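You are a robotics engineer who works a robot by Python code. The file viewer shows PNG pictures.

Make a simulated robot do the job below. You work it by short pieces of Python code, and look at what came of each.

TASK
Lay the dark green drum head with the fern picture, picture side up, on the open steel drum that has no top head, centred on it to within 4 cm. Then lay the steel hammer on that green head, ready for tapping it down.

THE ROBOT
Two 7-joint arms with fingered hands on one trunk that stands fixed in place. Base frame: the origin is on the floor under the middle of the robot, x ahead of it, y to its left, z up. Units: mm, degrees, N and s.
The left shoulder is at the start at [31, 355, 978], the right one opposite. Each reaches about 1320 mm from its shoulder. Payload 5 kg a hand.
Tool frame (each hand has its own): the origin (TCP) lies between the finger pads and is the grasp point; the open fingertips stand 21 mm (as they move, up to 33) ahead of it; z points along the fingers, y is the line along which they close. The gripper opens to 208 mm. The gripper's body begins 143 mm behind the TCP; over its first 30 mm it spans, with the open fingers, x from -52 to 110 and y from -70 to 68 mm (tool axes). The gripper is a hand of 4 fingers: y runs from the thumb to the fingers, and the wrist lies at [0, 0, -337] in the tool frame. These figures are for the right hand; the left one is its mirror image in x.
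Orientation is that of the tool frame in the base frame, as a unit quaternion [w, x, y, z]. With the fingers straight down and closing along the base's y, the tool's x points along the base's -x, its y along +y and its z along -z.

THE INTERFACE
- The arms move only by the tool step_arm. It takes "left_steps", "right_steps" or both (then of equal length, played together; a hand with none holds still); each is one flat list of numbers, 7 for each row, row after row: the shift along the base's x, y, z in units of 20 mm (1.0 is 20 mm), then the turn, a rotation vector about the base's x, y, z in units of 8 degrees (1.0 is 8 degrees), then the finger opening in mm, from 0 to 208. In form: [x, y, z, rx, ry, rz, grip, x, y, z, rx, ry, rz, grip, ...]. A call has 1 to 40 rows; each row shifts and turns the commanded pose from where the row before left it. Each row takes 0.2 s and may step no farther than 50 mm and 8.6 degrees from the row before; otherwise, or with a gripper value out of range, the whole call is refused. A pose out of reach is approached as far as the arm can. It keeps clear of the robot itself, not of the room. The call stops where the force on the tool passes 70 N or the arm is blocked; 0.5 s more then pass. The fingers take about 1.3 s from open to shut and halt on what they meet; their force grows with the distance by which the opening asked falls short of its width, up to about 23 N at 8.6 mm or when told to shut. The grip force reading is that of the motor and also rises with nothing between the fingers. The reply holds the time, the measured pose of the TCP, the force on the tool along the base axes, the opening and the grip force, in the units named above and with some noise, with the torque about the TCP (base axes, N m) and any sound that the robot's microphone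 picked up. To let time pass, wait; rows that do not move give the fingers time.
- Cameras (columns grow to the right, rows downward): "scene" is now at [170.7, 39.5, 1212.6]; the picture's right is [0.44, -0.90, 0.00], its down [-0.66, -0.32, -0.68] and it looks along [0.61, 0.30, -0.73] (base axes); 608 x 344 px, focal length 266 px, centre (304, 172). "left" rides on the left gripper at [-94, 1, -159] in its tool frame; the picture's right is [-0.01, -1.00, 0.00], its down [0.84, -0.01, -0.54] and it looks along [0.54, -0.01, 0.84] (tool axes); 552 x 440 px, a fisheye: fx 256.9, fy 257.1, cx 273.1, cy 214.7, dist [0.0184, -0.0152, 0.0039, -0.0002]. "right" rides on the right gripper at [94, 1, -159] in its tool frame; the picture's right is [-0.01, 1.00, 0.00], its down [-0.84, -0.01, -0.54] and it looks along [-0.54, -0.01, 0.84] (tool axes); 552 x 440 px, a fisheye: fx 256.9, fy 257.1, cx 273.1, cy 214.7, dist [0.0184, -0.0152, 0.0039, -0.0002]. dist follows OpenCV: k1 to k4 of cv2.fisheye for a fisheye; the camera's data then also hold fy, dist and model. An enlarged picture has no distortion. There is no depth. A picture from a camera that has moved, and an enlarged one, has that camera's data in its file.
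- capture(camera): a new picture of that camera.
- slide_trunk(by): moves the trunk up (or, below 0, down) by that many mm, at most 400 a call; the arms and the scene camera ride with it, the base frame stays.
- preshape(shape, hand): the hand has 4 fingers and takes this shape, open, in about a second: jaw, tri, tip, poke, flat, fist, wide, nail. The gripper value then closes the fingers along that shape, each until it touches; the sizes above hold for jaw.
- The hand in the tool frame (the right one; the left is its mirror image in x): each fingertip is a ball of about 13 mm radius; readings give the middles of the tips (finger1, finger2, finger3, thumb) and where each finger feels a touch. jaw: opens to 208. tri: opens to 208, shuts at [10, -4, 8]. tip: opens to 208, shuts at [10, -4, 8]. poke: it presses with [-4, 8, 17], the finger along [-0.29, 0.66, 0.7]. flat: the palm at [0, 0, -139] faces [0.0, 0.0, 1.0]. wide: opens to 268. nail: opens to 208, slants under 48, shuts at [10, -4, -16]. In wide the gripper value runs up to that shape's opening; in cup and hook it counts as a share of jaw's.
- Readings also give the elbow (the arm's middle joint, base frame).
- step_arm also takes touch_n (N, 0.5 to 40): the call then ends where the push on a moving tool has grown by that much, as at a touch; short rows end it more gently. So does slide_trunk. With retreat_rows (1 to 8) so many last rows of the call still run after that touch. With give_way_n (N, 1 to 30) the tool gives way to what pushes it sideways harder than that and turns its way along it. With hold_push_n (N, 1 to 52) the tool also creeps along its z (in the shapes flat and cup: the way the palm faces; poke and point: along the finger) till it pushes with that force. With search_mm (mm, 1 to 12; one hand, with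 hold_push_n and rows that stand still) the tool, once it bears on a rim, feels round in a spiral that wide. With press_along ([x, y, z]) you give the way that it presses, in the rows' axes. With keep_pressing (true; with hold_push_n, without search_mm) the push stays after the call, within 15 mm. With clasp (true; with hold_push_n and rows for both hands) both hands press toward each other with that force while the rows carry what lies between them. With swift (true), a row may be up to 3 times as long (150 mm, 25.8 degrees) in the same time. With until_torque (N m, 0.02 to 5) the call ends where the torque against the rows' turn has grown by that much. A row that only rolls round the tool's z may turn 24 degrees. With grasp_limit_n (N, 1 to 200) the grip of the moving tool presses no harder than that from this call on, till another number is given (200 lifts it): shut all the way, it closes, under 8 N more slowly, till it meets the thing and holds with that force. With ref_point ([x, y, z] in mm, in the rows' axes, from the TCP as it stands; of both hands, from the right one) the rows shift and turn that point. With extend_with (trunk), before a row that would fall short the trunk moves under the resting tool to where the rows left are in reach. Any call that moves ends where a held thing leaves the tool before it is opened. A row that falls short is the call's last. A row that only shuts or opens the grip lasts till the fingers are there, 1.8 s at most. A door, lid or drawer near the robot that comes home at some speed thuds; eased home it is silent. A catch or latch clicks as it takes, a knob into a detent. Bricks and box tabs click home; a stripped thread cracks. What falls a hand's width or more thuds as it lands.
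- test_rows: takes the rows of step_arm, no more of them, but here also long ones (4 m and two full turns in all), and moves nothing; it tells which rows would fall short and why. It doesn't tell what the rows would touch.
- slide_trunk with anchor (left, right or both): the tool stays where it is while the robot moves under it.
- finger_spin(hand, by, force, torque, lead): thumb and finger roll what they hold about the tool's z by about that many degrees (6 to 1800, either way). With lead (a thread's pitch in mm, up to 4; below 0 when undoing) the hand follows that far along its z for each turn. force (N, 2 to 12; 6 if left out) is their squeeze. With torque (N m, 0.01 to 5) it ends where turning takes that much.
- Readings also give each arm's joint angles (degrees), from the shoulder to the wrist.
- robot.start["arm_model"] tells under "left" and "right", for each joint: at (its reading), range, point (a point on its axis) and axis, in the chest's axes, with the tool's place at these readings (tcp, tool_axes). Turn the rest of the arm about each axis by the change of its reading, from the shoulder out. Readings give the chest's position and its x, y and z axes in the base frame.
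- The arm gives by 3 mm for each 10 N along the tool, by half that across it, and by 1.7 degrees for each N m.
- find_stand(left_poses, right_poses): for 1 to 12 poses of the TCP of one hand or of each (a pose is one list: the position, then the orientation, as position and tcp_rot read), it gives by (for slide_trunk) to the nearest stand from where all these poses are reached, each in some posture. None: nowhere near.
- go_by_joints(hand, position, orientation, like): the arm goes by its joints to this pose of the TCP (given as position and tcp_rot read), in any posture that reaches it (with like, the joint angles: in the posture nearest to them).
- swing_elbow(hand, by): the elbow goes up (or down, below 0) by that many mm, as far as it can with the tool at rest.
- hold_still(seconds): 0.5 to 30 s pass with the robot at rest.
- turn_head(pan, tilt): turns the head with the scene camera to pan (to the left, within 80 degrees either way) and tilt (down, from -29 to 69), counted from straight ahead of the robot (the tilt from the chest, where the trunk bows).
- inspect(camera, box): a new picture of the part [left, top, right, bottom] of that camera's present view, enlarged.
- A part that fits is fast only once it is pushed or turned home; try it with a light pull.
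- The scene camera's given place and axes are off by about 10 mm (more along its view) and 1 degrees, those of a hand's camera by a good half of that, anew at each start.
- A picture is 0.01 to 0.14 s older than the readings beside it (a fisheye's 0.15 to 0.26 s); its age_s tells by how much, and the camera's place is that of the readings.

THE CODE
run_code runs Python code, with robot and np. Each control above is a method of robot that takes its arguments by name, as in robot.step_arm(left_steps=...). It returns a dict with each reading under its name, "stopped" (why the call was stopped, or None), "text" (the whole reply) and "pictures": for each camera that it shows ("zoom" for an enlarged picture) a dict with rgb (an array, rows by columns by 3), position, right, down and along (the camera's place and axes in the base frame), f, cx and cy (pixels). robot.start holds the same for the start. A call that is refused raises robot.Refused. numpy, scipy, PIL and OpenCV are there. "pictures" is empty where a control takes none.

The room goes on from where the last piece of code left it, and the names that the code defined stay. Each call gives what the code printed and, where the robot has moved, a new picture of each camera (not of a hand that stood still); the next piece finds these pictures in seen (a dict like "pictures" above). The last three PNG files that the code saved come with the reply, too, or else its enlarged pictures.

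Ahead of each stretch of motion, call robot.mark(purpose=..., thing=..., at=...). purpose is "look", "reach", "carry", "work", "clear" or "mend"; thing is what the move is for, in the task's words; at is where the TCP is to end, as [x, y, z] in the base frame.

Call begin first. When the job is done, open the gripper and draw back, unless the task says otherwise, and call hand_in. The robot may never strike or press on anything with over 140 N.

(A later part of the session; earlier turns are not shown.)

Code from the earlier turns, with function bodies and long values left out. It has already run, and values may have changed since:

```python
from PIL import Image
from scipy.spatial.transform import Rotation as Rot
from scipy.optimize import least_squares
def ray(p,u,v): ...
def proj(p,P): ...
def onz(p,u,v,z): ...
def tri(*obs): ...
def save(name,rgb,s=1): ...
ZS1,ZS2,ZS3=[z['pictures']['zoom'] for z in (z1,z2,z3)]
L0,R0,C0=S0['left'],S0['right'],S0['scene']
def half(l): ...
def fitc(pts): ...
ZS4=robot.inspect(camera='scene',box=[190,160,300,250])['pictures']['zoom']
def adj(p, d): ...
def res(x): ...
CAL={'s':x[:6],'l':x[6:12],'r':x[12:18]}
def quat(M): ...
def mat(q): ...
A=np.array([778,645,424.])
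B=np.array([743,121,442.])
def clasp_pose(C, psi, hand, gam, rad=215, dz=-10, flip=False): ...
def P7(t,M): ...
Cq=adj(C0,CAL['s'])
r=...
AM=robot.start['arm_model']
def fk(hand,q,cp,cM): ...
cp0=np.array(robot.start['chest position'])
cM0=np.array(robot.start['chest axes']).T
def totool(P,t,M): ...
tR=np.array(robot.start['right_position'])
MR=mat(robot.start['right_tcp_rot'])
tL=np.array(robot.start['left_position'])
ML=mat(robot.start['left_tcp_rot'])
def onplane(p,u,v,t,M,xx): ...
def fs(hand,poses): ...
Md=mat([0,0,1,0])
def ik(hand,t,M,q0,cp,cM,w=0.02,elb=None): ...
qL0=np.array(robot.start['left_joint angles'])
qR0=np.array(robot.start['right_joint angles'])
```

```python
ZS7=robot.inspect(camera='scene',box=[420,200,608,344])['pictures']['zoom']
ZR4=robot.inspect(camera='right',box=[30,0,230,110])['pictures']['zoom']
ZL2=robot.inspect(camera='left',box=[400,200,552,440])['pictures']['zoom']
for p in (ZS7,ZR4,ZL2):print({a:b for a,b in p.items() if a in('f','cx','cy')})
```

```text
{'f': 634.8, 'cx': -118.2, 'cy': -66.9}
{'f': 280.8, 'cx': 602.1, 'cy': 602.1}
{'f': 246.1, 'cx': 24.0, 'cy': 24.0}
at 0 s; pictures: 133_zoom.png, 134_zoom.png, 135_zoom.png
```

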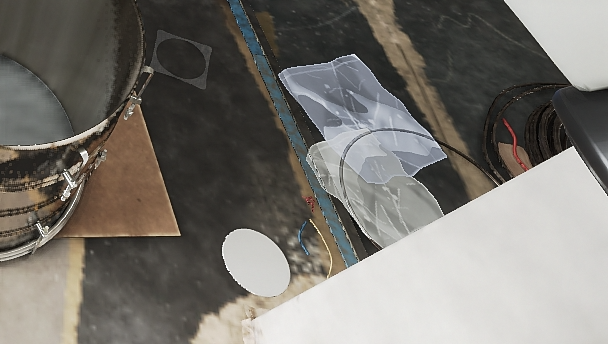

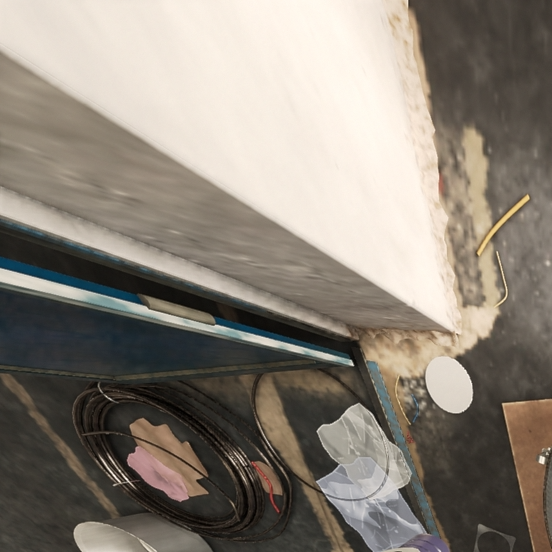

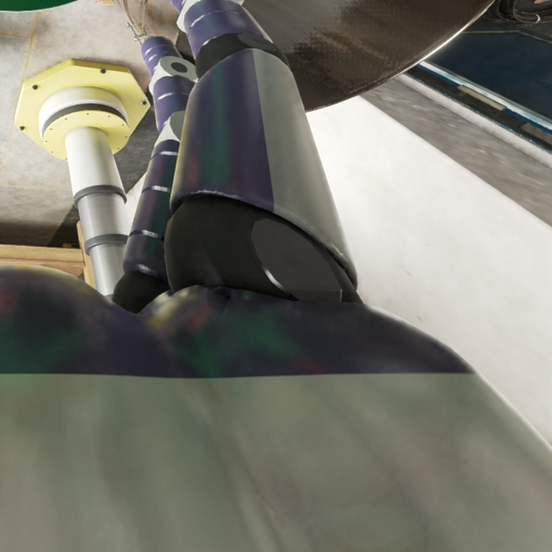

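```python
s7=adj(ZS7,CAL['s']);r4=adj(ZR4,CAL['r']);Rq=adj(R0,CAL['r']);Lq=adj(L0,CAL['l'])
print('corner',onz(s7,243,320,0),onz(r4,460,333,0))
print('wall along',onz(r4,440,200,0),onz(r4,410,5,0),'other',onz(r4,350,325,0))
def vedge(obs):
    A_=[];b_=[]
    for p,u,v in obs:
        d=ray(p,u,v)[:2];n=np.array([-d[1],d[0]]);n/=np.linalg.norm(n);A_.append(n);b_.append(n@p['position'][:2])
    return np.linalg.lstsq(np.array(A_),np.array(b_),rcond=None)[0]
print('edge',vedge([(s7,570,148),(s7,350,265),(r4,0,50),(r4,200,180),(r4,400,300)]))
print('pillar',onz(Rq,428/2,563/2,0),onz(Rq,350/2,560/2,0),onz(adj(ZS2,CAL['s']),757/2,113/2,0))
print('left drum',[onz(Lq,u/2,v/2,0) for u,v in ((150,60),(120,150),(60,200))])
print('near-left drum',[onz(Lq,u/2,v/2,0) for u,v in ((280,378),(335,405),(358,450),(345,495))])
```

```text
corner [ 649. -400.   -0.] [ 648. -401.    0.]
wall along [ 471. -461.    0.] [ 293. -523.    0.] other [ 729. -631.    0.]
edge [ 655. -413.]
pillar [1664.   49.   -0.] [1748. -144.    0.] [1663.   42.    0.]
left drum [array([ 686., 1294.,    0.]), array([ 521., 1319.,    0.]), array([ 395., 1482.,    0.])]
near-left drum [array([209., 891.,   0.]), array([198., 778.,   0.]), array([121., 715.,   0.]), array([ -2., 718.,   0.])]
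at 0 s; pictures: none, as the robot has not moved
```

```python
np.set_printoptions(precision=1)
def oncyl(p,u,v,C,r,far=False):
    o=np.array(p['position']);d=ray(p,u,v);a=d[:2]@d[:2];e=o[:2]-C[:2];b=2*e@d[:2];c=e@e-r*r
    D=b*b-4*a*c
    s=(-b+(1 if far else -1)*np.sqrt(max(D,0)))/(2*a);P=o+s*d
    return P,round(float(np.degrees(np.arctan2(P[1]-C[1],P[0]-C[0]))%360),1)
s4=adj(ZS4,CAL['s']);s2=adj(ZS2,CAL['s'])
A0=np.array([775,642,0.])
for u,v in ((168,178),(310,192),(420,122),(334,268),(218,252),(432,212)):print('A hook',oncyl(s4,u,v,A0,190))
for u,v in ((531,513),(521,572),(722,512),(700,552),(397,395),(400,437),(398,262),(818,393)):print('B hook',oncyl(s2,u/2,v/2,B,228))
for u,v in ((575,42),(778,45),(447,185),(467,365)):
    P=onz(Rq,u/2,v/2,385);print('B r',P,np.degrees(np.arctan2(P[1]-B[1],P[0]-B[0]))%360,np.linalg.norm((P-B)[:2]))
for z in (250,300,350,400):print(z,onz(Cq,38,306,z),onz(Cq,70,325,z))
ZS8=robot.inspect(camera='scene',box=[0,260,110,344])['pictures']['zoom']
ZS9=robot.inspect(camera='scene',box=[280,190,400,315])['pictures']['zoom']
ZL3=robot.inspect(camera='left',box=[110,170,400,440])['pictures']['zoom']
```

```text
A hook (array([591.5, 691.2, 272.4]), 165.0)
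A hook (array([629.2, 520.2, 303.2]), 219.9)
A hook (array([752.4, 453.3, 321.2]), 263.2)
A hook (array([631.7, 517.3, 145. ]), 221.0)
A hook (array([585.1, 649. , 155.7]), 177.9)
A hook (array([754.2, 453.1, 140. ]), 263.7)
B hook (array([515.5, 106.5, 422.9]), 183.7)
B hook (array([515.5, 105.4, 286.3]), 183.9)
B hook (array([587.8, -46.1, 427.4]), 227.1)
B hook (array([587.6, -45.8, 338.5]), 227.0)
B hook (array([568.4, 267.7, 425.6]), 140.0)
B hook (array([566.8, 265.7, 346.2]), 140.6)
B hook (array([558.5, 255. , 649.7]), 144.0)
B hook (array([622. , -72.2, 596. ]), 237.9)
B r [595.7 -47.9 385. ] 228.91335274094638 224.09676841660396
B r [506.7 115.  385. ] 181.44825185806604 236.35852402076947
B r [ 759.1 -103.7  385. ] 274.10342435280336 225.23853518252938
B r [924.2 -26.6 385. ] 320.8429026165867 233.72511126594657
250 [ 28.2 959.1 250. ] [ 38.4 807.3 250. ]
300 [ 35.2 911.  300. ] [ 44.8 767.1 300. ]
350 [ 42.2 862.9 350. ] [ 51.3 726.9 350. ]
400 [ 49.2 814.8 400. ] [ 57.8 686.7 400. ]
at 0 s; pictures: 136_zoom.png, 137_zoom.png, 138_zoom.png
```

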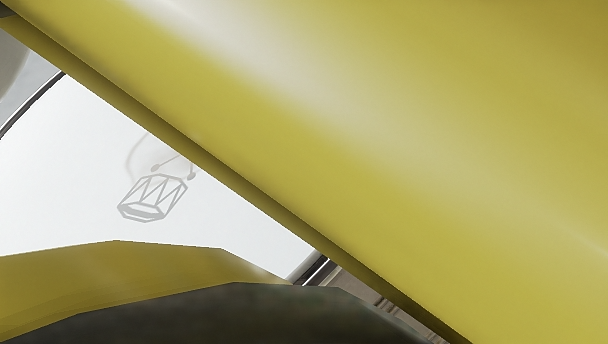

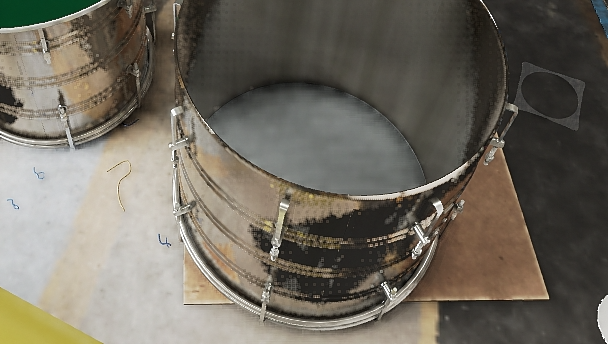

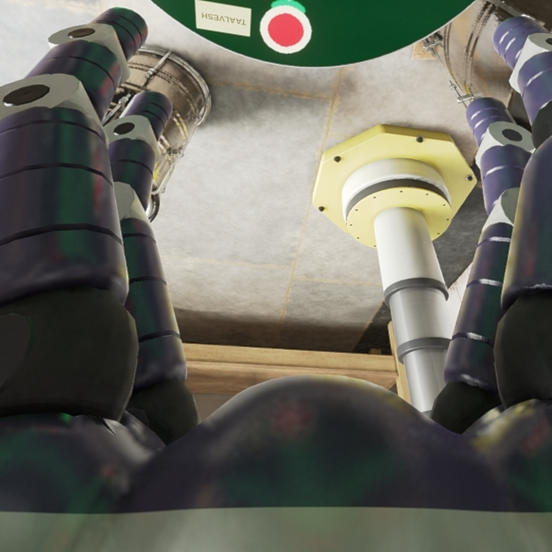

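```python
def edgeM(phi,alpha,ydown=True):
    h=np.radians(phi+180);a=np.radians(alpha)
    z=np.array([np.cos(h)*np.cos(a),np.sin(h)*np.cos(a),np.sin(a)])
    up=np.array([-np.cos(h)*np.sin(a),-np.sin(h)*np.sin(a),np.cos(a)])
    y=-up if ydown else up
    return np.stack([np.cross(y,z),y,z],1)
def dirv(phi): return np.array([np.cos(np.radians(phi)),np.sin(np.radians(phi)),0])
def slerp(M0,M1,s): return Rot.from_rotvec(Rot.from_matrix(M1@M0.T).as_rotvec()*s).as_matrix()@M0
def torows(poses):
    rows=[]
    for (t0,M0,_),(t1,M1,g) in zip(poses[:-1],poses[1:]):
        d=(np.array(t1)-t0);rv=np.degrees(Rot.from_matrix(M1@M0.T).as_rotvec())
        assert np.linalg.norm(d)<=50 and np.linalg.norm(rv)<=8.6,(d,rv)
        rows+=[float(v) for v in np.r_[d/20,rv/8,g]]
    return rows
def bez(P,s):
    P=[np.array(p,float) for p in P]
    while len(P)>1:P=[a*(1-s)+b*s for a,b in zip(P[:-1],P[1:])]
    return P[0]
def ease(n,k=0.2):
    v=np.minimum(1,np.minimum((np.arange(n)+.5)/n,1-(np.arange(n)+.5)/n)/k+0.15);return np.r_[0,np.cumsum(v)/v.sum()]
def curve(ctrl,M0,M1,g0,g1,n,rs=(0,1),gs=(0,1)):
    cl=lambda s,a:min(1,max(0,(s-a[0])/(a[1]-a[0])))
    return [(bez(ctrl,s),slerp(M0,M1,cl(s,rs)),g0+(g1-g0)*cl(s,gs)) for s in ease(n)]
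def track(hand,poses,q,cp=cp0,cM=cM0,show=3):
    for i,(t,M,g) in enumerate(poses):
        q,e=ik(hand,t,M,q,cp,cM)
        if i%show==0 or i==len(poses)-1:
            P=fk(hand,q,cp,cM)[2];print(i,t.round(),q.round(),round(e,1),'elb',P[3].round(),'wr',P[5].round())
    return q
for yd in (True,False):
    M1=edgeM(197,20,yd);pre=A+dirv(197)*290;pre[2]=417
    print('turn',np.degrees(Rot.from_matrix(M1@ML.T).magnitude()))
    ps=curve([tL,[520,565,600],[470,550,480],pre],ML,M1,208,45,26)
    q=track('left',ps,qL0,show=5)
    print(robot.test_rows(left_steps=torows(ps))['text'])
    M2=edgeM(160,20,yd);tB=B+dirv(160)*245
    ps2=curve([pre,pre+[80,20,150],tB+[0,0,150],tB],M1,M2,0,0,20)
    q=track('left',ps2,q,show=5)
```

```text
turn 129.40609335895465
0 [653. 579. 593.] [  51.   62.  -42.  104. -106.  104.  -34.] 0.0 elb [246. 793. 826.] wr [653. 579. 930.]
5 [602. 573. 589.] [  36.   81.  -37.  121. -103.   75.  -22.] 0.0 elb [111. 855. 910.] wr [513. 607. 912.]
10 [540. 564. 559.] [  38.  103.  -69.  137. -151.   27.   28.] 0.0 elb [  -6.  860. 1052.] wr [319. 621. 807.]
15 [504. 559. 511.] [ 112.  125. -145.  136. -162.   13.   18.] 57.3 elb [-220.  784.  858.] wr [202. 649. 698.]
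20 [492. 557. 457.] [  49.   69. -130.  117.  -73.  -97.  -55.] 0.0 elb [167. 821. 817.] wr [156. 532. 444.]
25 [500. 560. 419.] [  30.   55. -109.   98.  -75. -113.  -45.] 0.0 elb [169. 752. 688.] wr [193. 472. 309.]
26 [501. 560. 417.] [  28.   54. -106.   97.  -76. -113.  -44.] 0.0 elb [163. 748. 680.] wr [198. 468. 302.]
left hand would fall short: row 13, 14, 15, 16, 17, 18, 19, 20, 21, 22, 23, 24, 25 (row 13: joint 3, 5 at its end (1 is at the shoulder); short by 5.0 mm and 2.0 degrees; another posture of the arm reaches the last pose; with extend_with the robot looks for a place from which the rows are in reach)
left fingertips at the last pose, as now bent (base frame): [[537.0, 602.0, 310.0], [554.0, 547.0, 310.0], [478.0, 523.0, 530.0], [460.0, 579.0, 530.0]]
0 [501. 560. 417.] [  28.   54. -106.   97.  -76. -113.  -44.] 0.0 elb [163. 748. 680.] wr [198. 468. 302.]
5 [533. 528. 494.] [  34.   61. -108.  107.  -81. -105.  -47.] 0.0 elb [168. 783. 734.] wr [221. 477. 379.]
10 [537. 390. 542.] [  38.   57. -110.  116.  -87.  -99.  -56.] 0.0 elb [195. 766. 722.] wr [220. 398. 427.]
15 [520. 247. 513.] [  37.   47. -112.  112.  -90.  -94.  -59.] 0.0 elb [232. 704. 663.] wr [210. 314. 398.]
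20 [513. 205. 442.] [  36.   42. -115.  101.  -94.  -92.  -51.] 0.0 elb [243. 669. 635.] wr [215. 313. 327.]
turn 135.0081579555515
0 [653. 579. 593.] [  51.   62.  -42.  104. -106.  104.  -34.] 0.0 elb [246. 793. 826.] wr [653. 579. 930.]
5 [602. 573. 589.] [  49.   66.  -47.  122. -120.  105.  -31.] 0.0 elb [217. 809. 836.] wr [554. 488. 912.]
10 [540. 564. 559.] [  43.   66.  -63.  140. -156.  113.  -31.] 0.0 elb [201. 806. 807.] wr [402. 379. 804.]
15 [504. 559. 511.] [  93.   47. -145.  138. -162.  113.    1.] 44.0 elb [397. 711. 952.] wr [321. 341. 670.]
20 [492. 557. 457.] [  86.   38. -145.  126. -162.  113.   -8.] 168.3 elb [439. 654. 902.] wr [353. 321. 579.]
25 [500. 560. 419.] [  80.   31. -145.  113. -162.  113.  -16.] 256.4 elb [461. 600. 850.] wr [384. 303. 492.]
26 [501. 560. 417.] [  79.   31. -145.  112. -162.  113.  -16.] 261.8 elb [462. 597. 847.] wr [386. 302. 486.]
left hand would fall short: row 14, 15, 16, 17, 18, 19, 20, 21, 22, 23, 24, 25 (row 14: joint 3, 5, 6 at its end (1 is at the shoulder); short by 3.0 mm and 2.0 degrees; another posture of the arm reaches the last pose; with extend_with the robot looks for a place from which the rows are in reach)
left fingertips at the last pose, as now bent (base frame): [[477.0, 523.0, 530.0], [460.0, 579.0, 530.0], [537.0, 602.0, 310.0], [554.0, 547.0, 310.0]]
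0 [501. 560. 417.] [  79.   31. -145.  112. -162.  113.  -16.] 261.8 elb [462. 597. 847.] wr [386. 302. 486.]
5 [533. 528. 494.] [  92.   32. -145.  127. -162.  113.  -25.] 268.5 elb [474. 608. 947.] wr [382. 280. 620.]
10 [537. 390. 542.] [ 101.   21. -145.  138. -162.  113.  -28.] 257.1 elb [ 514.  518. 1020.] wr [323. 219. 709.]
15 [520. 247. 513.] [  99.    4. -145.  136. -162.  113.  -25.] 248.9 elb [ 541.  368. 1006.] wr [277. 145. 685.]
20 [513. 205. 442.] [  91.   -2. -145.  128. -162.  113.  -25.] 267.1 elb [539. 314. 939.] wr [263.  99. 622.]
at 0 s; pictures: scene
```

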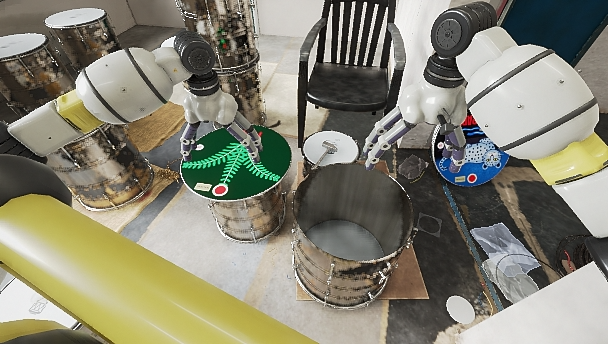

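```python
rng=np.random.default_rng(0)
def sols(hand,t,M,cp=cp0,cM=cM0,n=40):
    rg=np.array(AM[hand]['range']);out=[]
    for _ in range(n):
        q,e=ik(hand,t,M,rng.uniform(rg[:,0],rg[:,1]),cp,cM,w=0.005)
        if e<0.5 and all(np.abs(q-o).max()>15 for o in out): out.append(q)
    return sorted(out,key=lambda q:fk(hand,q,cp,cM)[2][3][0])
for phi in (197,152):
  for yd in (True,False):
    M1=edgeM(phi,20,yd);t=A+dirv(phi)*205;t[2]=420
    print(phi,yd)
    for q in sols('left',t,M1):
        P=fk('left',q,cp0,cM0)[2];print('  ',q.round(),'elb',P[3].round())
```

```text
197 True
   [-22.   6.  10.  93.  20.  41. 170.] elb [-142.  411.  501.]
   [ -21.    5.   11.   93. -162.  -40.   -9.] elb [-142.  405.  500.]
   [ -22.   17.   -2.   93. -138.  -47.  -25.] elb [-140.  504.  521.]
   [-16. -10.  28.  93. 162. -40.  18.] elb [-100.  281.  490.]
   [ -14.   41.  -33.   93. -105.  -70.  -42.] elb [-51. 675. 588.]
   [168. 137. 144.  93.  78.  73. 137.] elb [-38. 687. 596.]
   [ 168.  137.  144.   93. -102.  -73.  -43.] elb [-38. 687. 596.]
   [ -8. -21.  43.  93. 137. -48.  35.] elb [-34. 197. 497.]
   [  -8.  -21.   43.   93.  -43.   48. -145.] elb [-34. 197. 497.]
   [ -1.  50. -55.  93.  88.  84. 136.] elb [ 30. 728. 629.]
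   [ 15.  54. -79.  93.  98.  95. 137.] elb [108. 749. 662.]
   [  23.   55.  -91.   93.  -77. -100.  -42.] elb [145. 751. 676.]
   [  43.   52. -119.   93.  116.  113.  142.] elb [239. 735. 707.]
   [  54.  -21.  137.   93.   69. -109.   49.] elb [393. 197. 654.]
   [  57.  -18.  142.   93. -116.  113. -133.] elb [413. 220. 666.]
197 False
   [-22.  12.   3.  93.  33.  44. -19.] elb [-144.  464.  511.]
   [ -22.    6.   10.   93. -160.  -41.  170.] elb [-142.  411.  501.]
   [-21.   1.  15.  93.   9.  39.  -2.] elb [-136.  373.  496.]
   [-18.  -6.  22.  93.  -6.  39.   9.] elb [-119.  320.  491.]
   [-19.  32. -19.  93.  64.  60. -38.] elb [-100.  615.  558.]
   [ -18.   35.  -24.   93. -112.  -64.  140.] elb [-84. 639. 569.]
   [-14. -14.  33.  93. -27.  42.  25.] elb [-81. 250. 491.]
   [  -8.  -21.   43.   93.  137.  -48. -145.] elb [-34. 197. 497.]
   [ -8. -21.  43.  93. -43.  48.  35.] elb [-34. 197. 497.]
   [ -7.  47. -46.  93.  83.  79. -44.] elb [ -1. 712. 614.]
   [  8.  53. -69.  93. -86. -91. 136.] elb [ 76. 743. 649.]
   [  9.  53. -70.  93.  94.  91. -44.] elb [ 78. 744. 650.]
   [ 21.  55. -87.  93. 101.  99. -43.] elb [135. 751. 672.]
   [  43.   52. -120.   93.  116.  113.  -38.] elb [240. 735. 707.]
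   [  43.   52. -120.   93.  -64. -113.  142.] elb [240. 735. 707.]
152 True
   [  -7.   36.   11.   54.  -13.   77. -130.] elb [  2. 658. 567.]
   [ -6.  34.  15.  54. 162. -78.  52.] elb [  4. 645. 559.]
   [  -2.   26.   30.   54.  -37.   82. -119.] elb [ 25. 594. 526.]
   [  -4.   52.  -25.   54.   23.   79. -147.] elb [ 27. 745. 647.]
   [  5.  17.  51.  54. 120. -91.  69.] elb [ 79. 534. 502.]
   [  16.   61.  -73.   54.   55.   89. -160.] elb [108. 786. 715.]
   [  11.   14.   62.   54.  -72.   97. -108.] elb [119. 508. 499.]
   [  24.   62.  -86.   54. -118.  -92.   18.] elb [131. 789. 726.]
   [  26.   62.  -91.   54.   65.   93. -162.] elb [139. 789. 730.]
   [  14.   12.   69.   54.  100. -101.   73.] elb [145. 497. 501.]
   [  35.   61. -108.   54. -107.  -98.   16.] elb [169. 786. 741.]
   [  23.   10.   86.   54.  -98.  111. -107.] elb [208. 483. 516.]
   [  25.   10.   90.   54.   78. -113.   72.] elb [224. 482. 522.]
   [  48.   57. -136.   54.  -91. -106.   14.] elb [226. 770. 752.]
152 False
   [ -7.  45. -10.  54.   9.  77.  39.] elb [  9. 714. 615.]
   [  -5.   49.  -19.   54. -162.  -78. -145.] elb [ 19. 734. 636.]
   [   4.   58.  -47.   54. -140.  -83. -155.] elb [ 63. 772. 684.]
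   [  5.  17.  50.  54. -59.  91.  69.] elb [ 77. 535. 502.]
   [ 11.  60. -63.  54.  50.  87.  22.] elb [ 90. 783. 704.]
   [  10.   14.   60.   54.  109.  -96. -109.] elb [113. 512. 499.]
   [  20.   62.  -80.   54. -121.  -91. -161.] elb [120. 788. 721.]
   [ 21.  62. -82.  54.  60.  91.  19.] elb [123. 788. 722.]
   [  37.   61. -111.   54. -105.  -98. -164.] elb [176. 785. 743.]
   [  37.   61. -112.   54.   75.   99.   15.] elb [178. 784. 743.]
   [  21.   10.   82.   54.   87. -108. -107.] elb [193. 484. 511.]
   [  25.   10.   90.   54. -102.  113.   72.] elb [223. 482. 522.]
   [  48.   57. -135.   54.   88.  106.   14.] elb [224. 771. 752.]
at 0 s; pictures: none, as the robot has not moved
```

```python
for u,v in ((200,380),(250,390),(300,393),(200,398),(250,404),(310,408),(250,415),(325,395)):
    d=ray(Lq,u,v);print((u,v),[onz(Lq,u,v,z)[:2].round() for z in (0,200,400)])
def jplan(hand,qa,qb,ctrl,n=14,wt=0.25,cp=cp0,cM=cM0):
    rg=np.array(AM[hand]['range']);ss=np.linspace(0,1,n+1)
    Q0=np.array([qa+(qb-qa)*s for s in ss]);W=np.array([1.5,1.5,1.2,1,1,.7,.7])
    def f(x):
        Q=np.vstack([qa,x.reshape(-1,7),qb]);r=[(np.diff(Q,axis=0)*W).ravel(),2*(np.diff(Q,2,axis=0)*W).ravel()]
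        Ms=[]
        for s,q in zip(ss,Q):
            t,M,P=fk(hand,q,cp,cM);r.append(wt*(t-bez(ctrl,s)));Ms.append(M)
        for M0,M1 in zip(Ms[:-1],Ms[1:]): r.append(np.degrees(Rot.from_matrix(M1@M0.T).as_rotvec())*1.5)
        return np.concatenate(r)
    lo=np.tile(rg[:,0]+6,n-1);hi=np.tile(rg[:,1]-6,n-1)
    s=least_squares(f,np.clip(Q0[1:-1].ravel(),lo+.1,hi-.1),bounds=(lo,hi),max_nfev=25)
    return np.vstack([qa,s.x.reshape(-1,7),qb])
M1=edgeM(197,20,True);pre=A+dirv(197)*290;pre[2]=417
qb,e=ik('left',pre,M1,np.array([-10,45,-45,95,-98,-80,-44.]),cp0,cM0);print(qb,e)
Q=jplan('left',qL0,qb,[tL,[560,570,600],[480,555,500],pre],wt=0.08)
for q in Q:
    t,M,P=fk('left',q,cp0,cM0);print(q.round(),t.round(),'z',M[:,2].round(2)*10,'elb',P[3].round(),'wr',P[5].round())
```

```text
(200, 380) [array([-1388.,   295.]), array([-820.,  381.]), array([-251.,  466.])]
(250, 390) [array([-1378.,  -138.]), array([-812.,   63.]), array([-246.,  265.])]
(300, 393) [array([-1285.,  -570.]), array([-744., -254.]), array([-203.,   63.])]
(200, 398) [array([-1962.,   180.]), array([-1240.,   296.]), array([-518.,  412.])]
(250, 404) [array([-1829.,  -305.]), array([-1142.,   -59.]), array([-456.,  186.])]
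(310, 408) [array([-1759.,  -961.]), array([-1091.,  -540.]), array([-424., -119.])]
(250, 415) [array([-2329.,  -491.]), array([-1509.,  -195.]), array([-689.,  100.])]
(325, 395) [array([-1291.,  -840.]), array([-748., -452.]), array([-205.,  -63.])]
[ -14.2   47.2  -45.8   97.  -100.7  -83.6  -45.1] 0.0004203320883989804
[  51.   62.  -42.  104. -106.  104.  -34.] [652. 579. 593.] z [ -0.   0. -10.] elb [245. 794. 827.] wr [652. 579. 931.]
[  46.   68.  -42.  107. -103.   90.  -34.] [653. 576. 565.] z [ 1.1 -0.9 -9.9] elb [198. 819. 842.] wr [616. 608. 899.]
[  40.   74.  -42.  110. -100.   75.  -33.] [653. 570. 545.] z [ 2.2 -1.8 -9.6] elb [155. 838. 863.] wr [579. 631. 869.]
[ 34.  79. -42. 112. -98.  60. -33.] [654. 561. 529.] z [ 3.3 -2.6 -9.1] elb [120. 850. 886.] wr [544. 650. 835.]
[ 28.  82. -43. 114. -97.  45. -33.] [656. 551. 512.] z [ 4.3 -3.4 -8.4] elb [ 95. 857. 907.] wr [511. 664. 794.]
[ 22.  85. -44. 114. -96.  28. -34.] [657. 542. 496.] z [ 5.4 -4.  -7.5] elb [ 79. 861. 921.] wr [477. 676. 747.]
[ 16.  86. -46. 114. -95.  12. -35.] [656. 536. 479.] z [ 6.4 -4.4 -6.3] elb [ 70. 862. 924.] wr [441. 683. 693.]
[  9.  85. -48. 113. -95.  -5. -36.] [650. 533. 464.] z [ 7.4 -4.5 -5. ] elb [ 64. 861. 913.] wr [401. 684. 634.]
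[  4.  83. -49. 112. -95. -20. -38.] [638. 534. 451.] z [ 8.3 -4.2 -3.6] elb [ 57. 858. 889.] wr [358. 678. 574.]
[ -1.  79. -50. 110. -95. -34. -40.] [621. 538. 441.] z [ 9.  -3.7 -2.2] elb [ 47. 851. 854.] wr [316. 662. 516.]
[ -5.  74. -51. 108. -96. -47. -42.] [600. 544. 434.] z [ 9.6 -2.8 -0.8] elb [ 31. 838. 811.] wr [277. 637. 462.]
[ -9.  68. -50. 105. -97. -58. -43.] [578. 550. 429.] z [ 9.9 -1.6  0.5] elb [ 12. 818. 762.] wr [245. 603. 413.]
[-11.  62. -49. 103. -98. -67. -44.] [554. 555. 425.] z [ 9.9 -0.2  1.7] elb [ -9. 790. 713.] wr [222. 563. 370.]
[-13.  54. -48. 100. -99. -76. -45.] [530. 559. 422.] z [9.6 1.2 2.6] elb [-30. 754. 665.] wr [207. 517. 333.]
[ -14.   47.  -46.   97. -101.  -84.  -45.] [501. 560. 417.] z [9.  2.7 3.4] elb [-50. 712. 621.] wr [198. 468. 302.]
at 0 s; pictures: none, as the robot has not moved
```

```python
def handpts(t,M,g,hand='left'):
    y=g/2+13;f=g/208
    ch=[np.array([42,-135.]),np.array([55+31*f,-66-9*f]),np.array([35+67*f,-20-8*f]),np.array([y,8+11*np.sin(np.pi*f)])]
    pts=[]
    for sx in(-29,29):
        for sy in(-1,1):
            for a,b in zip(ch[:-1],ch[1:]):
                for s in(.5,1):
                    c=a+(b-a)*s;pts.append([sx,sy*c[0],c[1],14])
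    for z in(-160,-200):
        for sx in(-25,25):
            for sy in(-40,40):pts.append([sx,sy,z,33])
    pts.append([-94 if hand=='left' else 94,0,-159,22]);pts+= [[0,0,-260,50],[0,0,-337,75]]
    pts=np.array(pts,float);return t+pts[:,:3]@M.T,pts[:,3]
def dcyl(P,C,r,z0,z1):
    a=np.linalg.norm(P[:,:2]-np.array(C)[:2],axis=1)-r;b=np.maximum(P[:,2]-z1,z0-P[:,2])
    return np.where((a<0)&(b<0),np.maximum(a,b),np.hypot(np.maximum(a,0),np.maximum(b,0)))
OBS={'disc':(A,231,415,425),'supp':(A,195,0,415),'open':(B,232,0,443),'nl':([45,860],175,0,360),'small':([1110,340],165,0,335)}
def clear(t,M,g,obs=None):
    P,r=handpts(t,M,g);return {k:int((dcyl(P,*o)-r).min()) for k,o in OBS.items() if obs is None or k in obs}
def resample(hand,Q,n,g0,g1,gs=(0,1),cp=cp0,cM=cM0,end=None,start=None):
    from scipy.interpolate import CubicSpline
    cs=CubicSpline(np.linspace(0,1,len(Q)),Q);out=[]
    for s in ease(n):
        t,M,P=fk(hand,cs(s),cp,cM);out.append([t,M,g0+(g1-g0)*min(1,max(0,(s-gs[0])/(gs[1]-gs[0])))])
    if start is not None: out[0][0],out[0][1]=start
    if end is not None: out[-1][0],out[-1][1]=end
    return out
pre=A+dirv(197)*285;pre[2]=417
qb,e=ik('left',pre,M1,np.array([-5,52,-55,97,-95,-85,-44.]),cp0,cM0);print(qb,e)
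Q=jplan('left',qL0,qb,[tL,[640,570,570],[560,560,560],[490,555,540],pre],wt=0.3)
ps=resample('left',Q,26,208,50,gs=(0,.6),start=(tL,ML),end=(pre,M1))
for q in Q[::2]:
    t,M,P=fk('left',q,cp0,cM0);print(q.round(),t.round(),'elb',P[3].round(),'wr',P[5].round())
for p in ps[::2]:print(p[0].round(),clear(*p))
rows=torows(ps);print(robot.test_rows(left_steps=rows)['text'])
```

```text
[ -7.7  50.6 -55.4  96.7 -95.8 -88.8 -45.8] 0.00037532119671634793
[  51.   62.  -42.  104. -106.  104.  -34.] [652. 579. 593.] elb [245. 794. 827.] wr [652. 579. 931.]
[ 43.  79. -45. 114. -98.  71. -32.] [640. 575. 576.] elb [130. 851. 904.] wr [550. 637. 895.]
[ 34.  94. -51. 121. -94.  35. -32.] [619. 567. 564.] elb [ 49. 866. 993.] wr [453. 678. 836.]
[ 22. 101. -59. 124. -92.  -2. -35.] [592. 560. 550.] elb [  28.  862. 1044.] wr [359. 701. 748.]
[ 10.  98. -65. 123. -92. -35. -39.] [560. 558. 534.] elb [  42.  865. 1016.] wr [271. 694. 640.]
[  1.  86. -67. 118. -93. -61. -43.] [530. 558. 511.] elb [ 44. 862. 911.] wr [205. 648. 522.]
[ -5.  70. -63. 109. -94. -78. -46.] [513. 560. 472.] elb [ 21. 821. 769.] wr [182. 568. 405.]
[ -8.  51. -55.  97. -96. -89. -46.] [505. 562. 417.] elb [-10. 730. 633.] wr [202. 469. 302.]
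[653. 579. 593.] {'disc': 146, 'supp': 156, 'open': 168, 'nl': 437, 'small': 335}
[651. 579. 587.] {'disc': 130, 'supp': 140, 'open': 170, 'nl': 431, 'small': 339}
[646. 578. 580.] {'disc': 105, 'supp': 115, 'open': 175, 'nl': 424, 'small': 349}
[634. 572. 573.] {'disc': 80, 'supp': 91, 'open': 183, 'nl': 421, 'small': 367}
[620. 567. 565.] {'disc': 62, 'supp': 73, 'open': 189, 'nl': 411, 'small': 384}
[605. 563. 556.] {'disc': 50, 'supp': 62, 'open': 195, 'nl': 380, 'small': 401}
[587. 560. 547.] {'disc': 44, 'supp': 60, 'open': 202, 'nl': 325, 'small': 420}
[566. 558. 537.] {'disc': 44, 'supp': 66, 'open': 210, 'nl': 247, 'small': 432}
[546. 558. 525.] {'disc': 44, 'supp': 69, 'open': 217, 'nl': 170, 'small': 442}
[528. 559. 509.] {'disc': 36, 'supp': 60, 'open': 218, 'nl': 104, 'small': 444}
[516. 559. 485.] {'disc': 19, 'supp': 50, 'open': 218, 'nl': 72, 'small': 442}
[510. 561. 455.] {'disc': 6, 'supp': 43, 'open': 218, 'nl': 102, 'small': 434}
[508. 562. 430.] {'disc': 14, 'supp': 46, 'open': 220, 'nl': 148, 'small': 429}
[505. 562. 417.] {'disc': 25, 'supp': 50, 'open': 221, 'nl': 171, 'small': 428}
every row is in reach
left fingertips at the last pose, as now bent (base frame): [[542.0, 604.0, 310.0], [559.0, 548.0, 310.0], [482.0, 525.0, 530.0], [465.0, 580.0, 530.0]]
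at 0 s; pictures: scene
```

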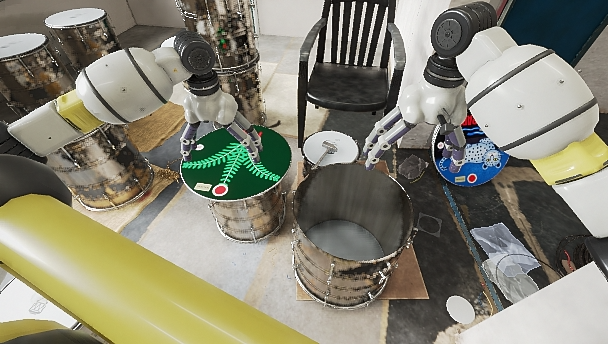

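```python
pre=A+dirv(197)*302;pre[2]=417
qb,e=ik('left',pre,M1,np.array([-8,50,-55,97,-95,-88,-45.]),cp0,cM0)
Q=jplan('left',qL0,qb,[tL,[630,570,580],[550,555,570],[455,540,540],pre],wt=0.4)
ps=resample('left',Q,26,208,50,gs=(0,.6),start=(tL,ML),end=(pre,M1))
cl=[clear(*p) for p in ps];print({k:min(c[k] for c in cl) for k in cl[0]})
rows=torows(ps);tx=robot.test_rows(left_steps=rows)['text'];print(tx)
def show(r,keys=('position','tcp_rot','contact_force','ft_torque','width','gripper_force','fingertips','joint angles','elbow'),hand='left'):
    print(r['text'])
if 'every row' in tx and min(c['disc'] for c in cl)>20:
    robot.mark(purpose='reach',thing='dark green drum head',at=[float(v) for v in pre])
    r=robot.step_arm(left_steps=rows);show(r)
```

```text
{'disc': 30, 'supp': 66, 'open': 168, 'nl': 71, 'small': 335}
every row is in reach
left fingertips at the last pose, as now bent (base frame): [[525.0, 598.0, 310.0], [542.0, 543.0, 310.0], [466.0, 519.0, 530.0], [449.0, 575.0, 530.0]]
time_s: 5.6
left_position: [488.4, 557.6, 417.5]
left_tcp_rot: [0.66, -0.459, 0.341, -0.488]
left_contact_force: [0.8, -0.2, -0.1]
left_ft_torque: [0.02, -0.06, 0.0]
left_width: 48.9
left_gripper_force: 0.1
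left_shape: jaw
left_fingertips: [[-29.5, 37.7, 8.4], [29.0, 36.9, 8.4], [29.4, -36.5, 8.2], [-28.6, -37.0, 7.6]]
left_joint angles: [4.6, 54.5, -75.1, 97.4, -89.0, -99.8, -46.6]
left_elbow: [52.1, 748.1, 654.6]
right_position: [778.1, -0.5, 695.4]
right_tcp_rot: [0.0, -0.202, 0.979, 0.0]
right_contact_force: [0.1, -0.9, -0.8]
right_ft_torque: [-0.03, 0.0, 0.03]
right_width: 207.8
right_gripper_force: 0.1
right_shape: jaw
right_fingertips: [[28.5, 115.7, 9.0], [-29.0, 116.7, 9.0], [-28.8, -116.1, 9.0], [29.7, -117.1, 7.5]]
right_joint angles: [75.5, 3.2, -55.4, 73.7, 61.6, -115.2, -54.6]
right_elbow: [527.8, -352.4, 851.4]
left joints allow a turn about the tool's z of: [120.0, -210.0]
trunk travel left (down, up): [-357.0, 264.0]
chest position: [10.8, 0.3, 977.5]
chest axes: [[0.999, 0.0001, -0.045], [-0.0001, 1.0, -0.0001], [0.045, 0.0001, 0.999]]
head pan, tilt: [26.0, 47.0]
at 6 s; pictures: scene, left
```

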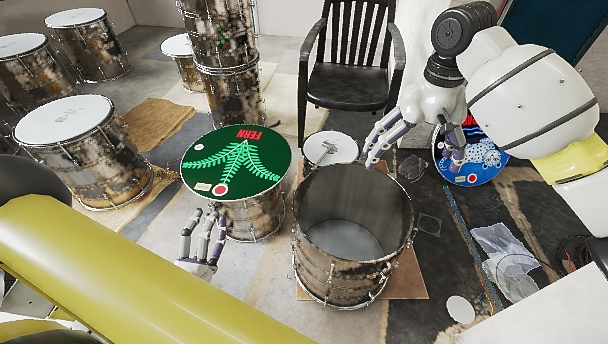

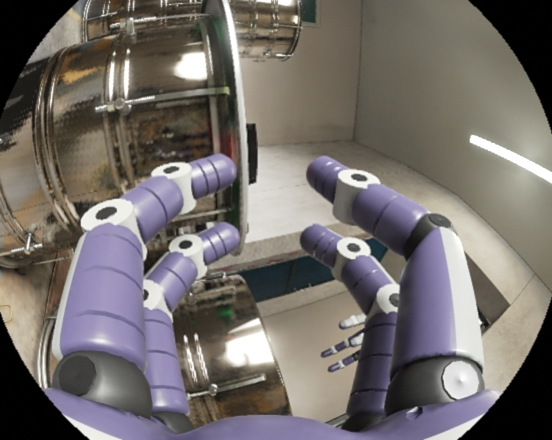

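```python
L1=seen['left'];C1=seen['scene']
ZL4=robot.inspect(camera='left',box=[170,70,290,190])['pictures']['zoom']
ZL5=robot.inspect(camera='left',box=[170,170,290,290])['pictures']['zoom']
ZL6=robot.inspect(camera='left',box=[160,0,280,120])['pictures']['zoom']
print({a:b for a,b in L1.items() if a!='rgb'})
```

```text
{'position': array([318.2, 605.2, 361.5]), 'right': array([-0.3, -0.1,  0.9]), 'down': array([-0.2, -1. , -0.2]), 'along': array([ 0.9, -0.3,  0.3]), 'f': 256.9, 'cx': 273.1, 'cy': 214.7, 'fy': 257.1, 'dist': array([ 0., -0.,  0., -0.]), 'model': 'fisheye', 'age_s': 0.193}
at 6 s; pictures: 147_zoom.png, 148_zoom.png, 149_zoom.png
```

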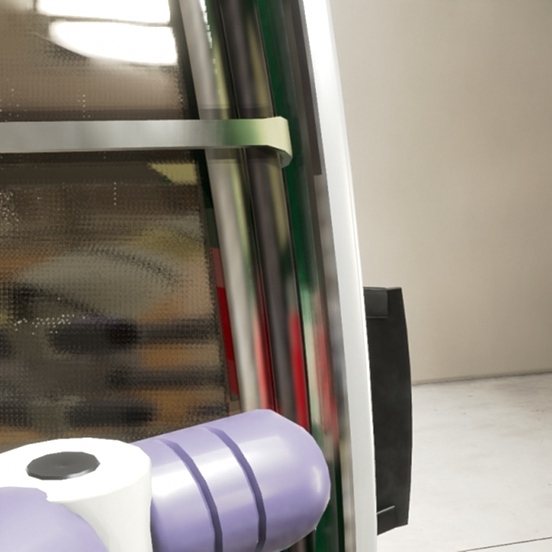

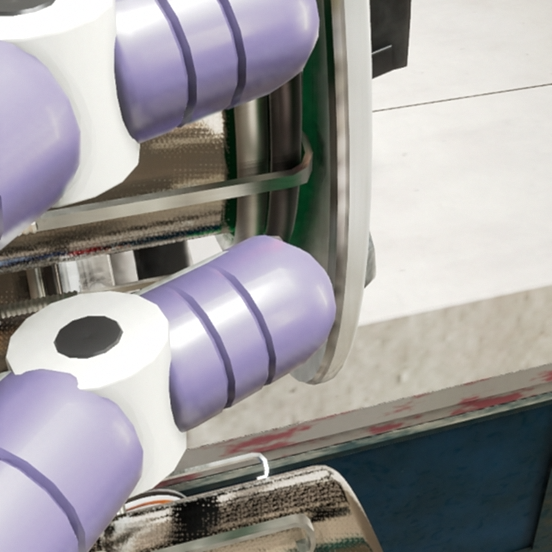

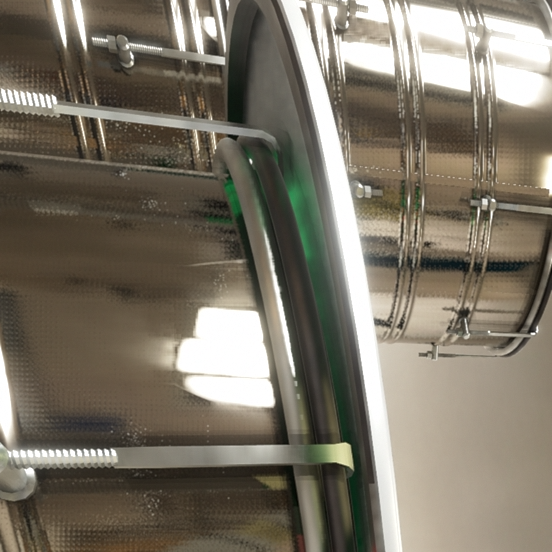

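```python
np.set_printoptions(precision=2)
l4,l5,l6=[adj(p,CAL['l']) for p in (ZL4,ZL5,ZL6)]
print('top edge',[oncyl(l4,u,v,A,230.5) for u,v in((330,10),(353,180),(368,350),(376,520))],[oncyl(l6,u,v,A,230.5) for u,v in ((319,80),(360,230))],oncyl(l5,371,100,A,230.5))
print('bot edge',[oncyl(l4,u,v,A,230.5) for u,v in((302,10),(328,180),(345,350),(356,520))])
for r_ in (180,186,192):
    print(r_,'hoop top',[oncyl(l4,u,v,A,r_)[0][2].round(1) for u,v in((258,40),(289,220),(303,350))],'hoop bot',[oncyl(l4,u,v,A,r_)[0][2].round(1) for u,v in((183,20),(214,220),(238,390))])
print('hook',oncyl(l4,280,140,A,190),oncyl(l5,305,170,A,190),oncyl(l6,272,138,A,190))
from PIL import ImageDraw
def overlay(p,circs,name,s=2,pts=()):
    im=Image.fromarray(p['rgb']).resize((p['rgb'].shape[1]*s,p['rgb'].shape[0]*s),Image.LANCZOS);d=ImageDraw.Draw(im)
    for C,r_,z,col in circs:
        a=np.radians(np.arange(0,360,2));P=np.stack([C[0]+r_*np.cos(a),C[1]+r_*np.sin(a),np.full(len(a),z)],1)
        for u,v in (proj(p,P)+.5)*s: d.ellipse([u-1,v-1,u+1,v+1],fill=col)
    for P in pts:
        u,v=(proj(p,P)[0]+.5)*s;d.ellipse([u-3,v-3,u+3,v+3],outline='red')
    im.save(name)
cs=[(A,230.5,424,'red'),(A,230.5,416,'yellow'),(A,186,412,'cyan'),(A,186,395,'blue')]
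overlay(l6,cs,'a.png');overlay(l5,cs,'b.png');overlay(l4,cs,'c.png')
```

```text
top edge [(array([550.27, 680.61, 423.05]), 171.1), (array([547.51, 646.77, 423.36]), 179.6), (array([550.06, 610.73, 423.19]), 188.6), (array([560.29, 569.29, 422.99]), 199.2)] [(array([585.03, 771.07, 422.26]), 146.8), (array([560.23, 720.55, 424.03]), 160.9)] (array([563.85, 559.74, 422.89]), 201.7)
bot edge [(array([550.24, 680.45, 416.98]), 171.2), (array([547.51, 646.91, 417.73]), 179.5), (array([550.  , 611.14, 417.7 ]), 188.4), (array([560.04, 570.02, 417.75]), 199.0)]
180 hoop top [np.float64(416.5), np.float64(417.5), np.float64(417.4)] hoop bot [np.float64(398.4), np.float64(397.9), np.float64(398.2)]
186 hoop top [np.float64(415.3), np.float64(416.4), np.float64(416.2)] hoop bot [np.float64(397.6), np.float64(397.2), np.float64(397.5)]
192 hoop top [np.float64(414.1), np.float64(415.3), np.float64(415.1)] hoop bot [np.float64(396.8), np.float64(396.5), np.float64(396.8)]
hook (array([588.92, 663.7 , 416.11]), 174.4) (array([626.6 , 530.2 , 415.97]), 217.2) (array([672.9 , 803.29, 418.33]), 123.6)
at 6 s; pictures: a.png, b.png, c.png
```

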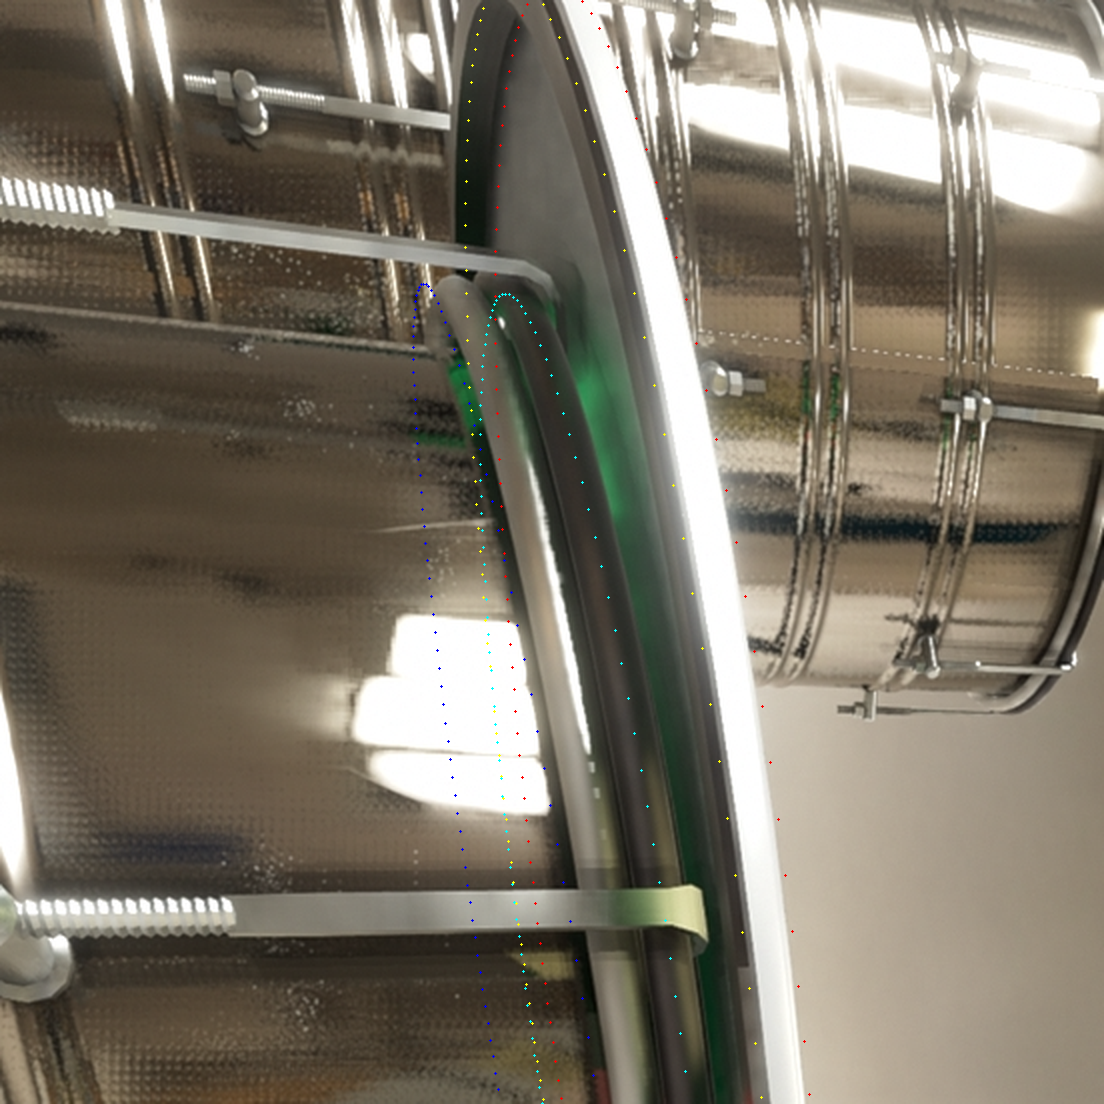

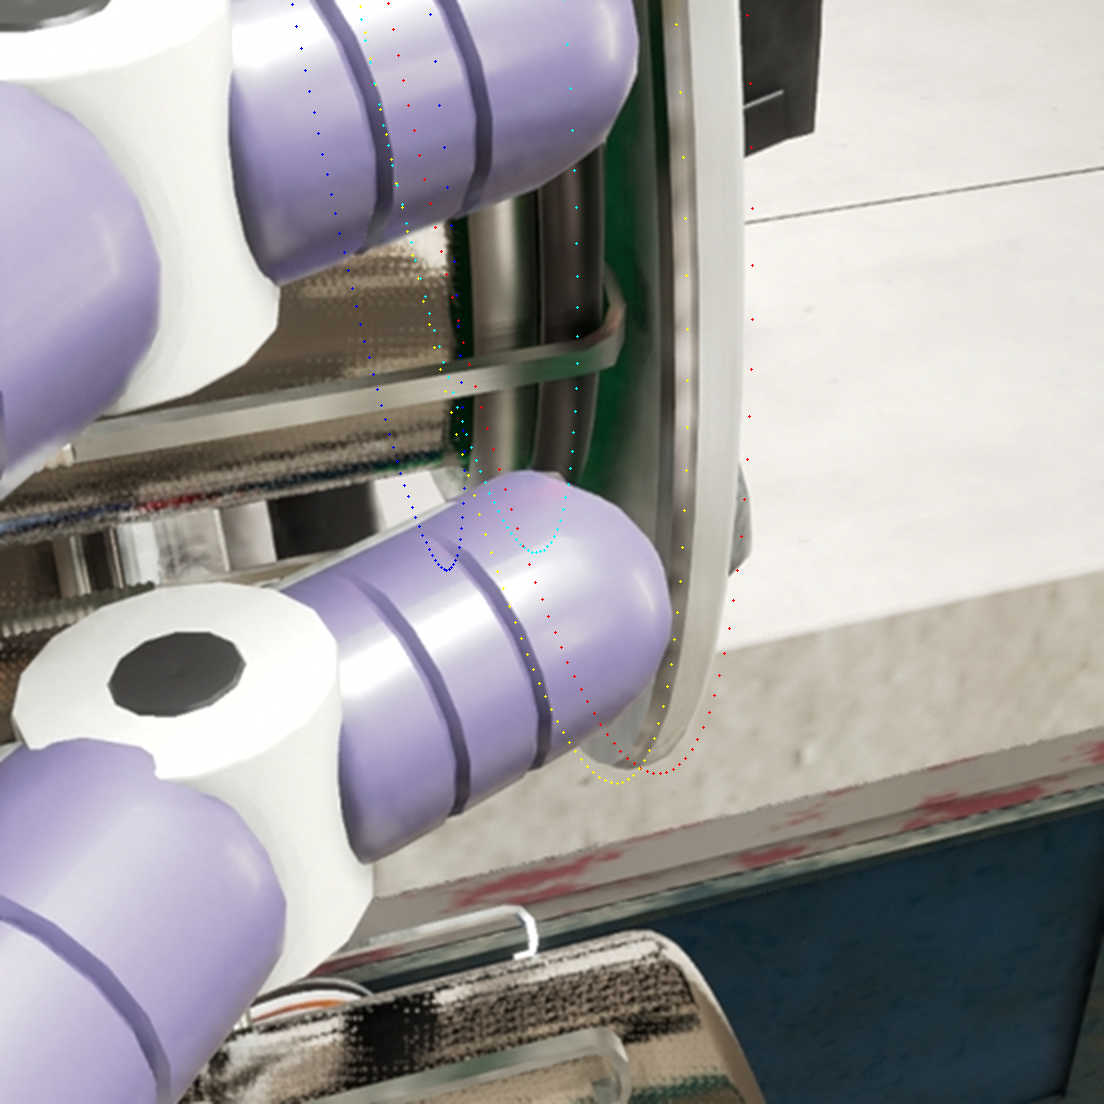

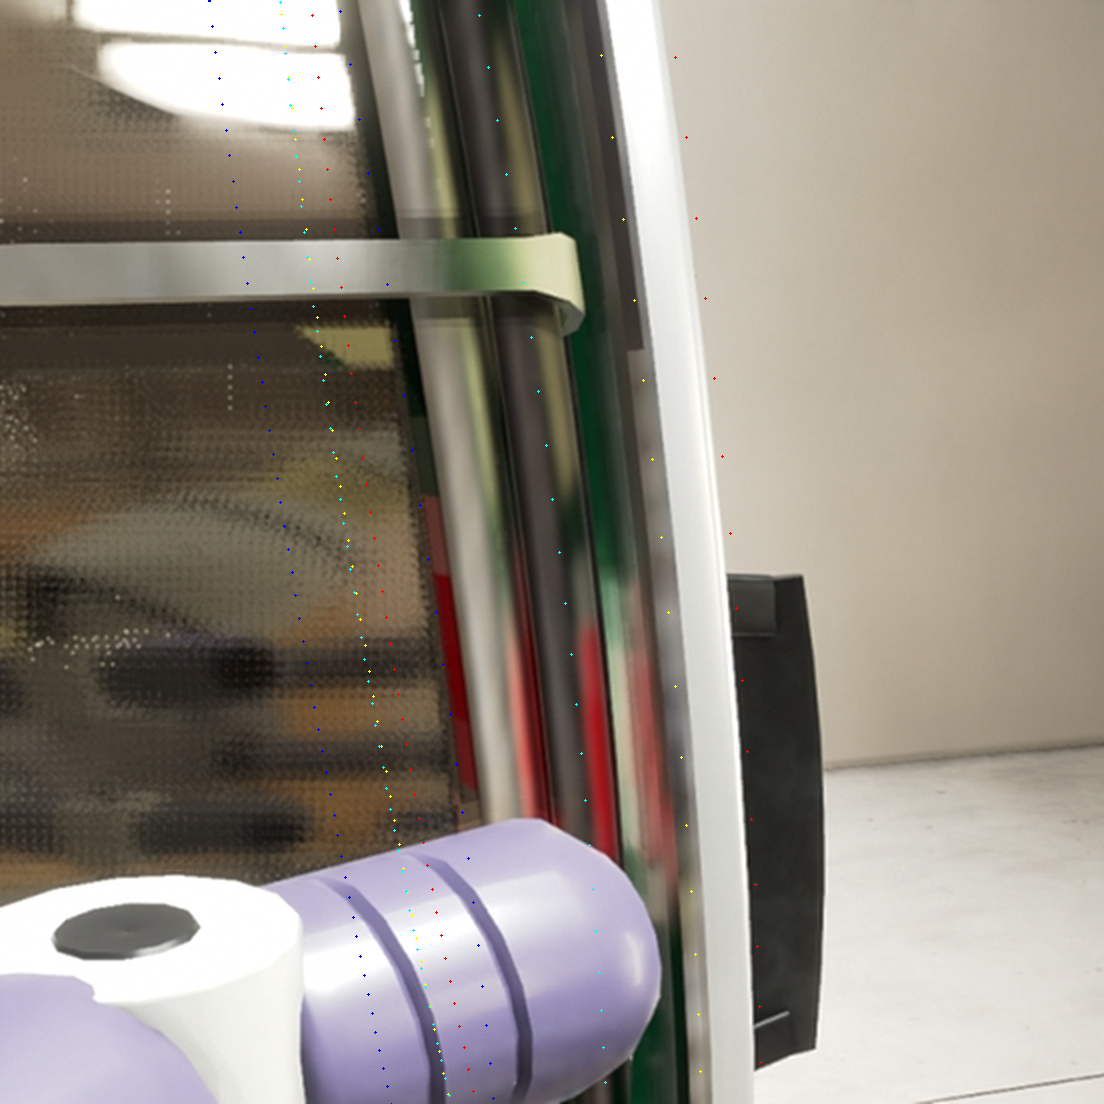

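```python
def pose(r,hand='left'): return np.array(r[hand+'_position'],float),mat(r[hand+'_tcp_rot'])
def show(r,hand='left'):
    print('stopped:',r['stopped'],'| t',r['time_s'])
    for k in ('position','tcp_rot','contact_force','ft_torque','width','gripper_force','fingertips','joint angles','elbow'):print(' ',k,r.get(hand+'_'+k))
    for l in r['text'].split('\n'):
        if not l.startswith(('left_','right_','time_s','chest axes','head pan')) or 'touch' in l:print(' ',l)
t0,M0=pose(r);Mg=edgeM(197,5,True)
def pinch_tcp(C,phi,rc,z,M):
    p=C+dirv(phi)*rc;p[2]=z;return p-8*M[:,2]
t1=pinch_tcp(A,197,222,421.5,Mg);t2=pinch_tcp(A,197,203,421.5,Mg)
ps=curve([t0,t0*.4+t1*.6+[0,0,1.5],t1],M0,Mg,50,24,8,rs=(0,.7),gs=(0,.7))
print(robot.test_rows(left_steps=torows(ps))['text'])
robot.mark(purpose='reach',thing='dark green drum head',at=[float(v) for v in t2])
r=robot.step_arm(left_steps=torows(ps));show(r)
if r['stopped'] is None and np.linalg.norm(r['left_contact_force'])<2.5:
    t0,M0=pose(r)
    r=robot.step_arm(left_steps=torows([(t0+(t2-t0)*s,slerp(M0,Mg,s),24) for s in np.linspace(0,1,6)]),touch_n=3);show(r)
```

```text
every row is in reach
left fingertips at the last pose, as now bent (base frame): [[560.0, 608.0, 384.0], [577.0, 552.0, 384.0], [571.0, 551.0, 458.0], [554.0, 606.0, 458.0]]
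stopped: None | t 7.7
  position [559.2, 577.7, 419.5]
  tcp_rot [0.591, -0.545, 0.403, -0.438]
  contact_force [0.5, -0.7, -0.4]
  ft_torque [-0.02, 0.01, -0.01]
  width 23.1
  gripper_force 0.0
  fingertips [[-28.9, 24.0, 8.5], [29.2, 23.4, 8.5], [28.9, -23.9, 8.5], [-28.9, -25.6, 9.4]]
  joint angles [7.5, 61.6, -71.7, 108.5, -72.7, -85.4, -51.3]
  elbow [66.0, 787.8, 705.2]
  left joints allow a turn about the tool's z of: [120.0, -220.0]
  trunk travel left (down, up): [-357.0, 264.0]
  chest position: [10.7, 0.2, 977.5]
stopped: None | t 9.1
  position [576.4, 582.8, 421.7]
  tcp_rot [0.594, -0.541, 0.401, -0.44]
  contact_force [0.0, -0.4, 0.2]
  ft_torque [-0.03, 0.02, 0.01]
  width 23.5
  gripper_force 0.0
  fingertips [[-28.9, 24.0, 8.5], [29.2, 23.4, 8.5], [29.7, -24.8, 8.4], [-28.9, -25.6, 9.4]]
  joint angles [8.4, 61.3, -71.0, 107.4, -72.4, -84.3, -51.1]
  elbow [70.2, 785.3, 705.9]
  left joints allow a turn about the tool's z of: [120.0, -220.0]
  trunk travel left (down, up): [-357.0, 264.0]
  chest position: [10.7, 0.2, 977.5]
at 9 s; pictures: scene, left
```

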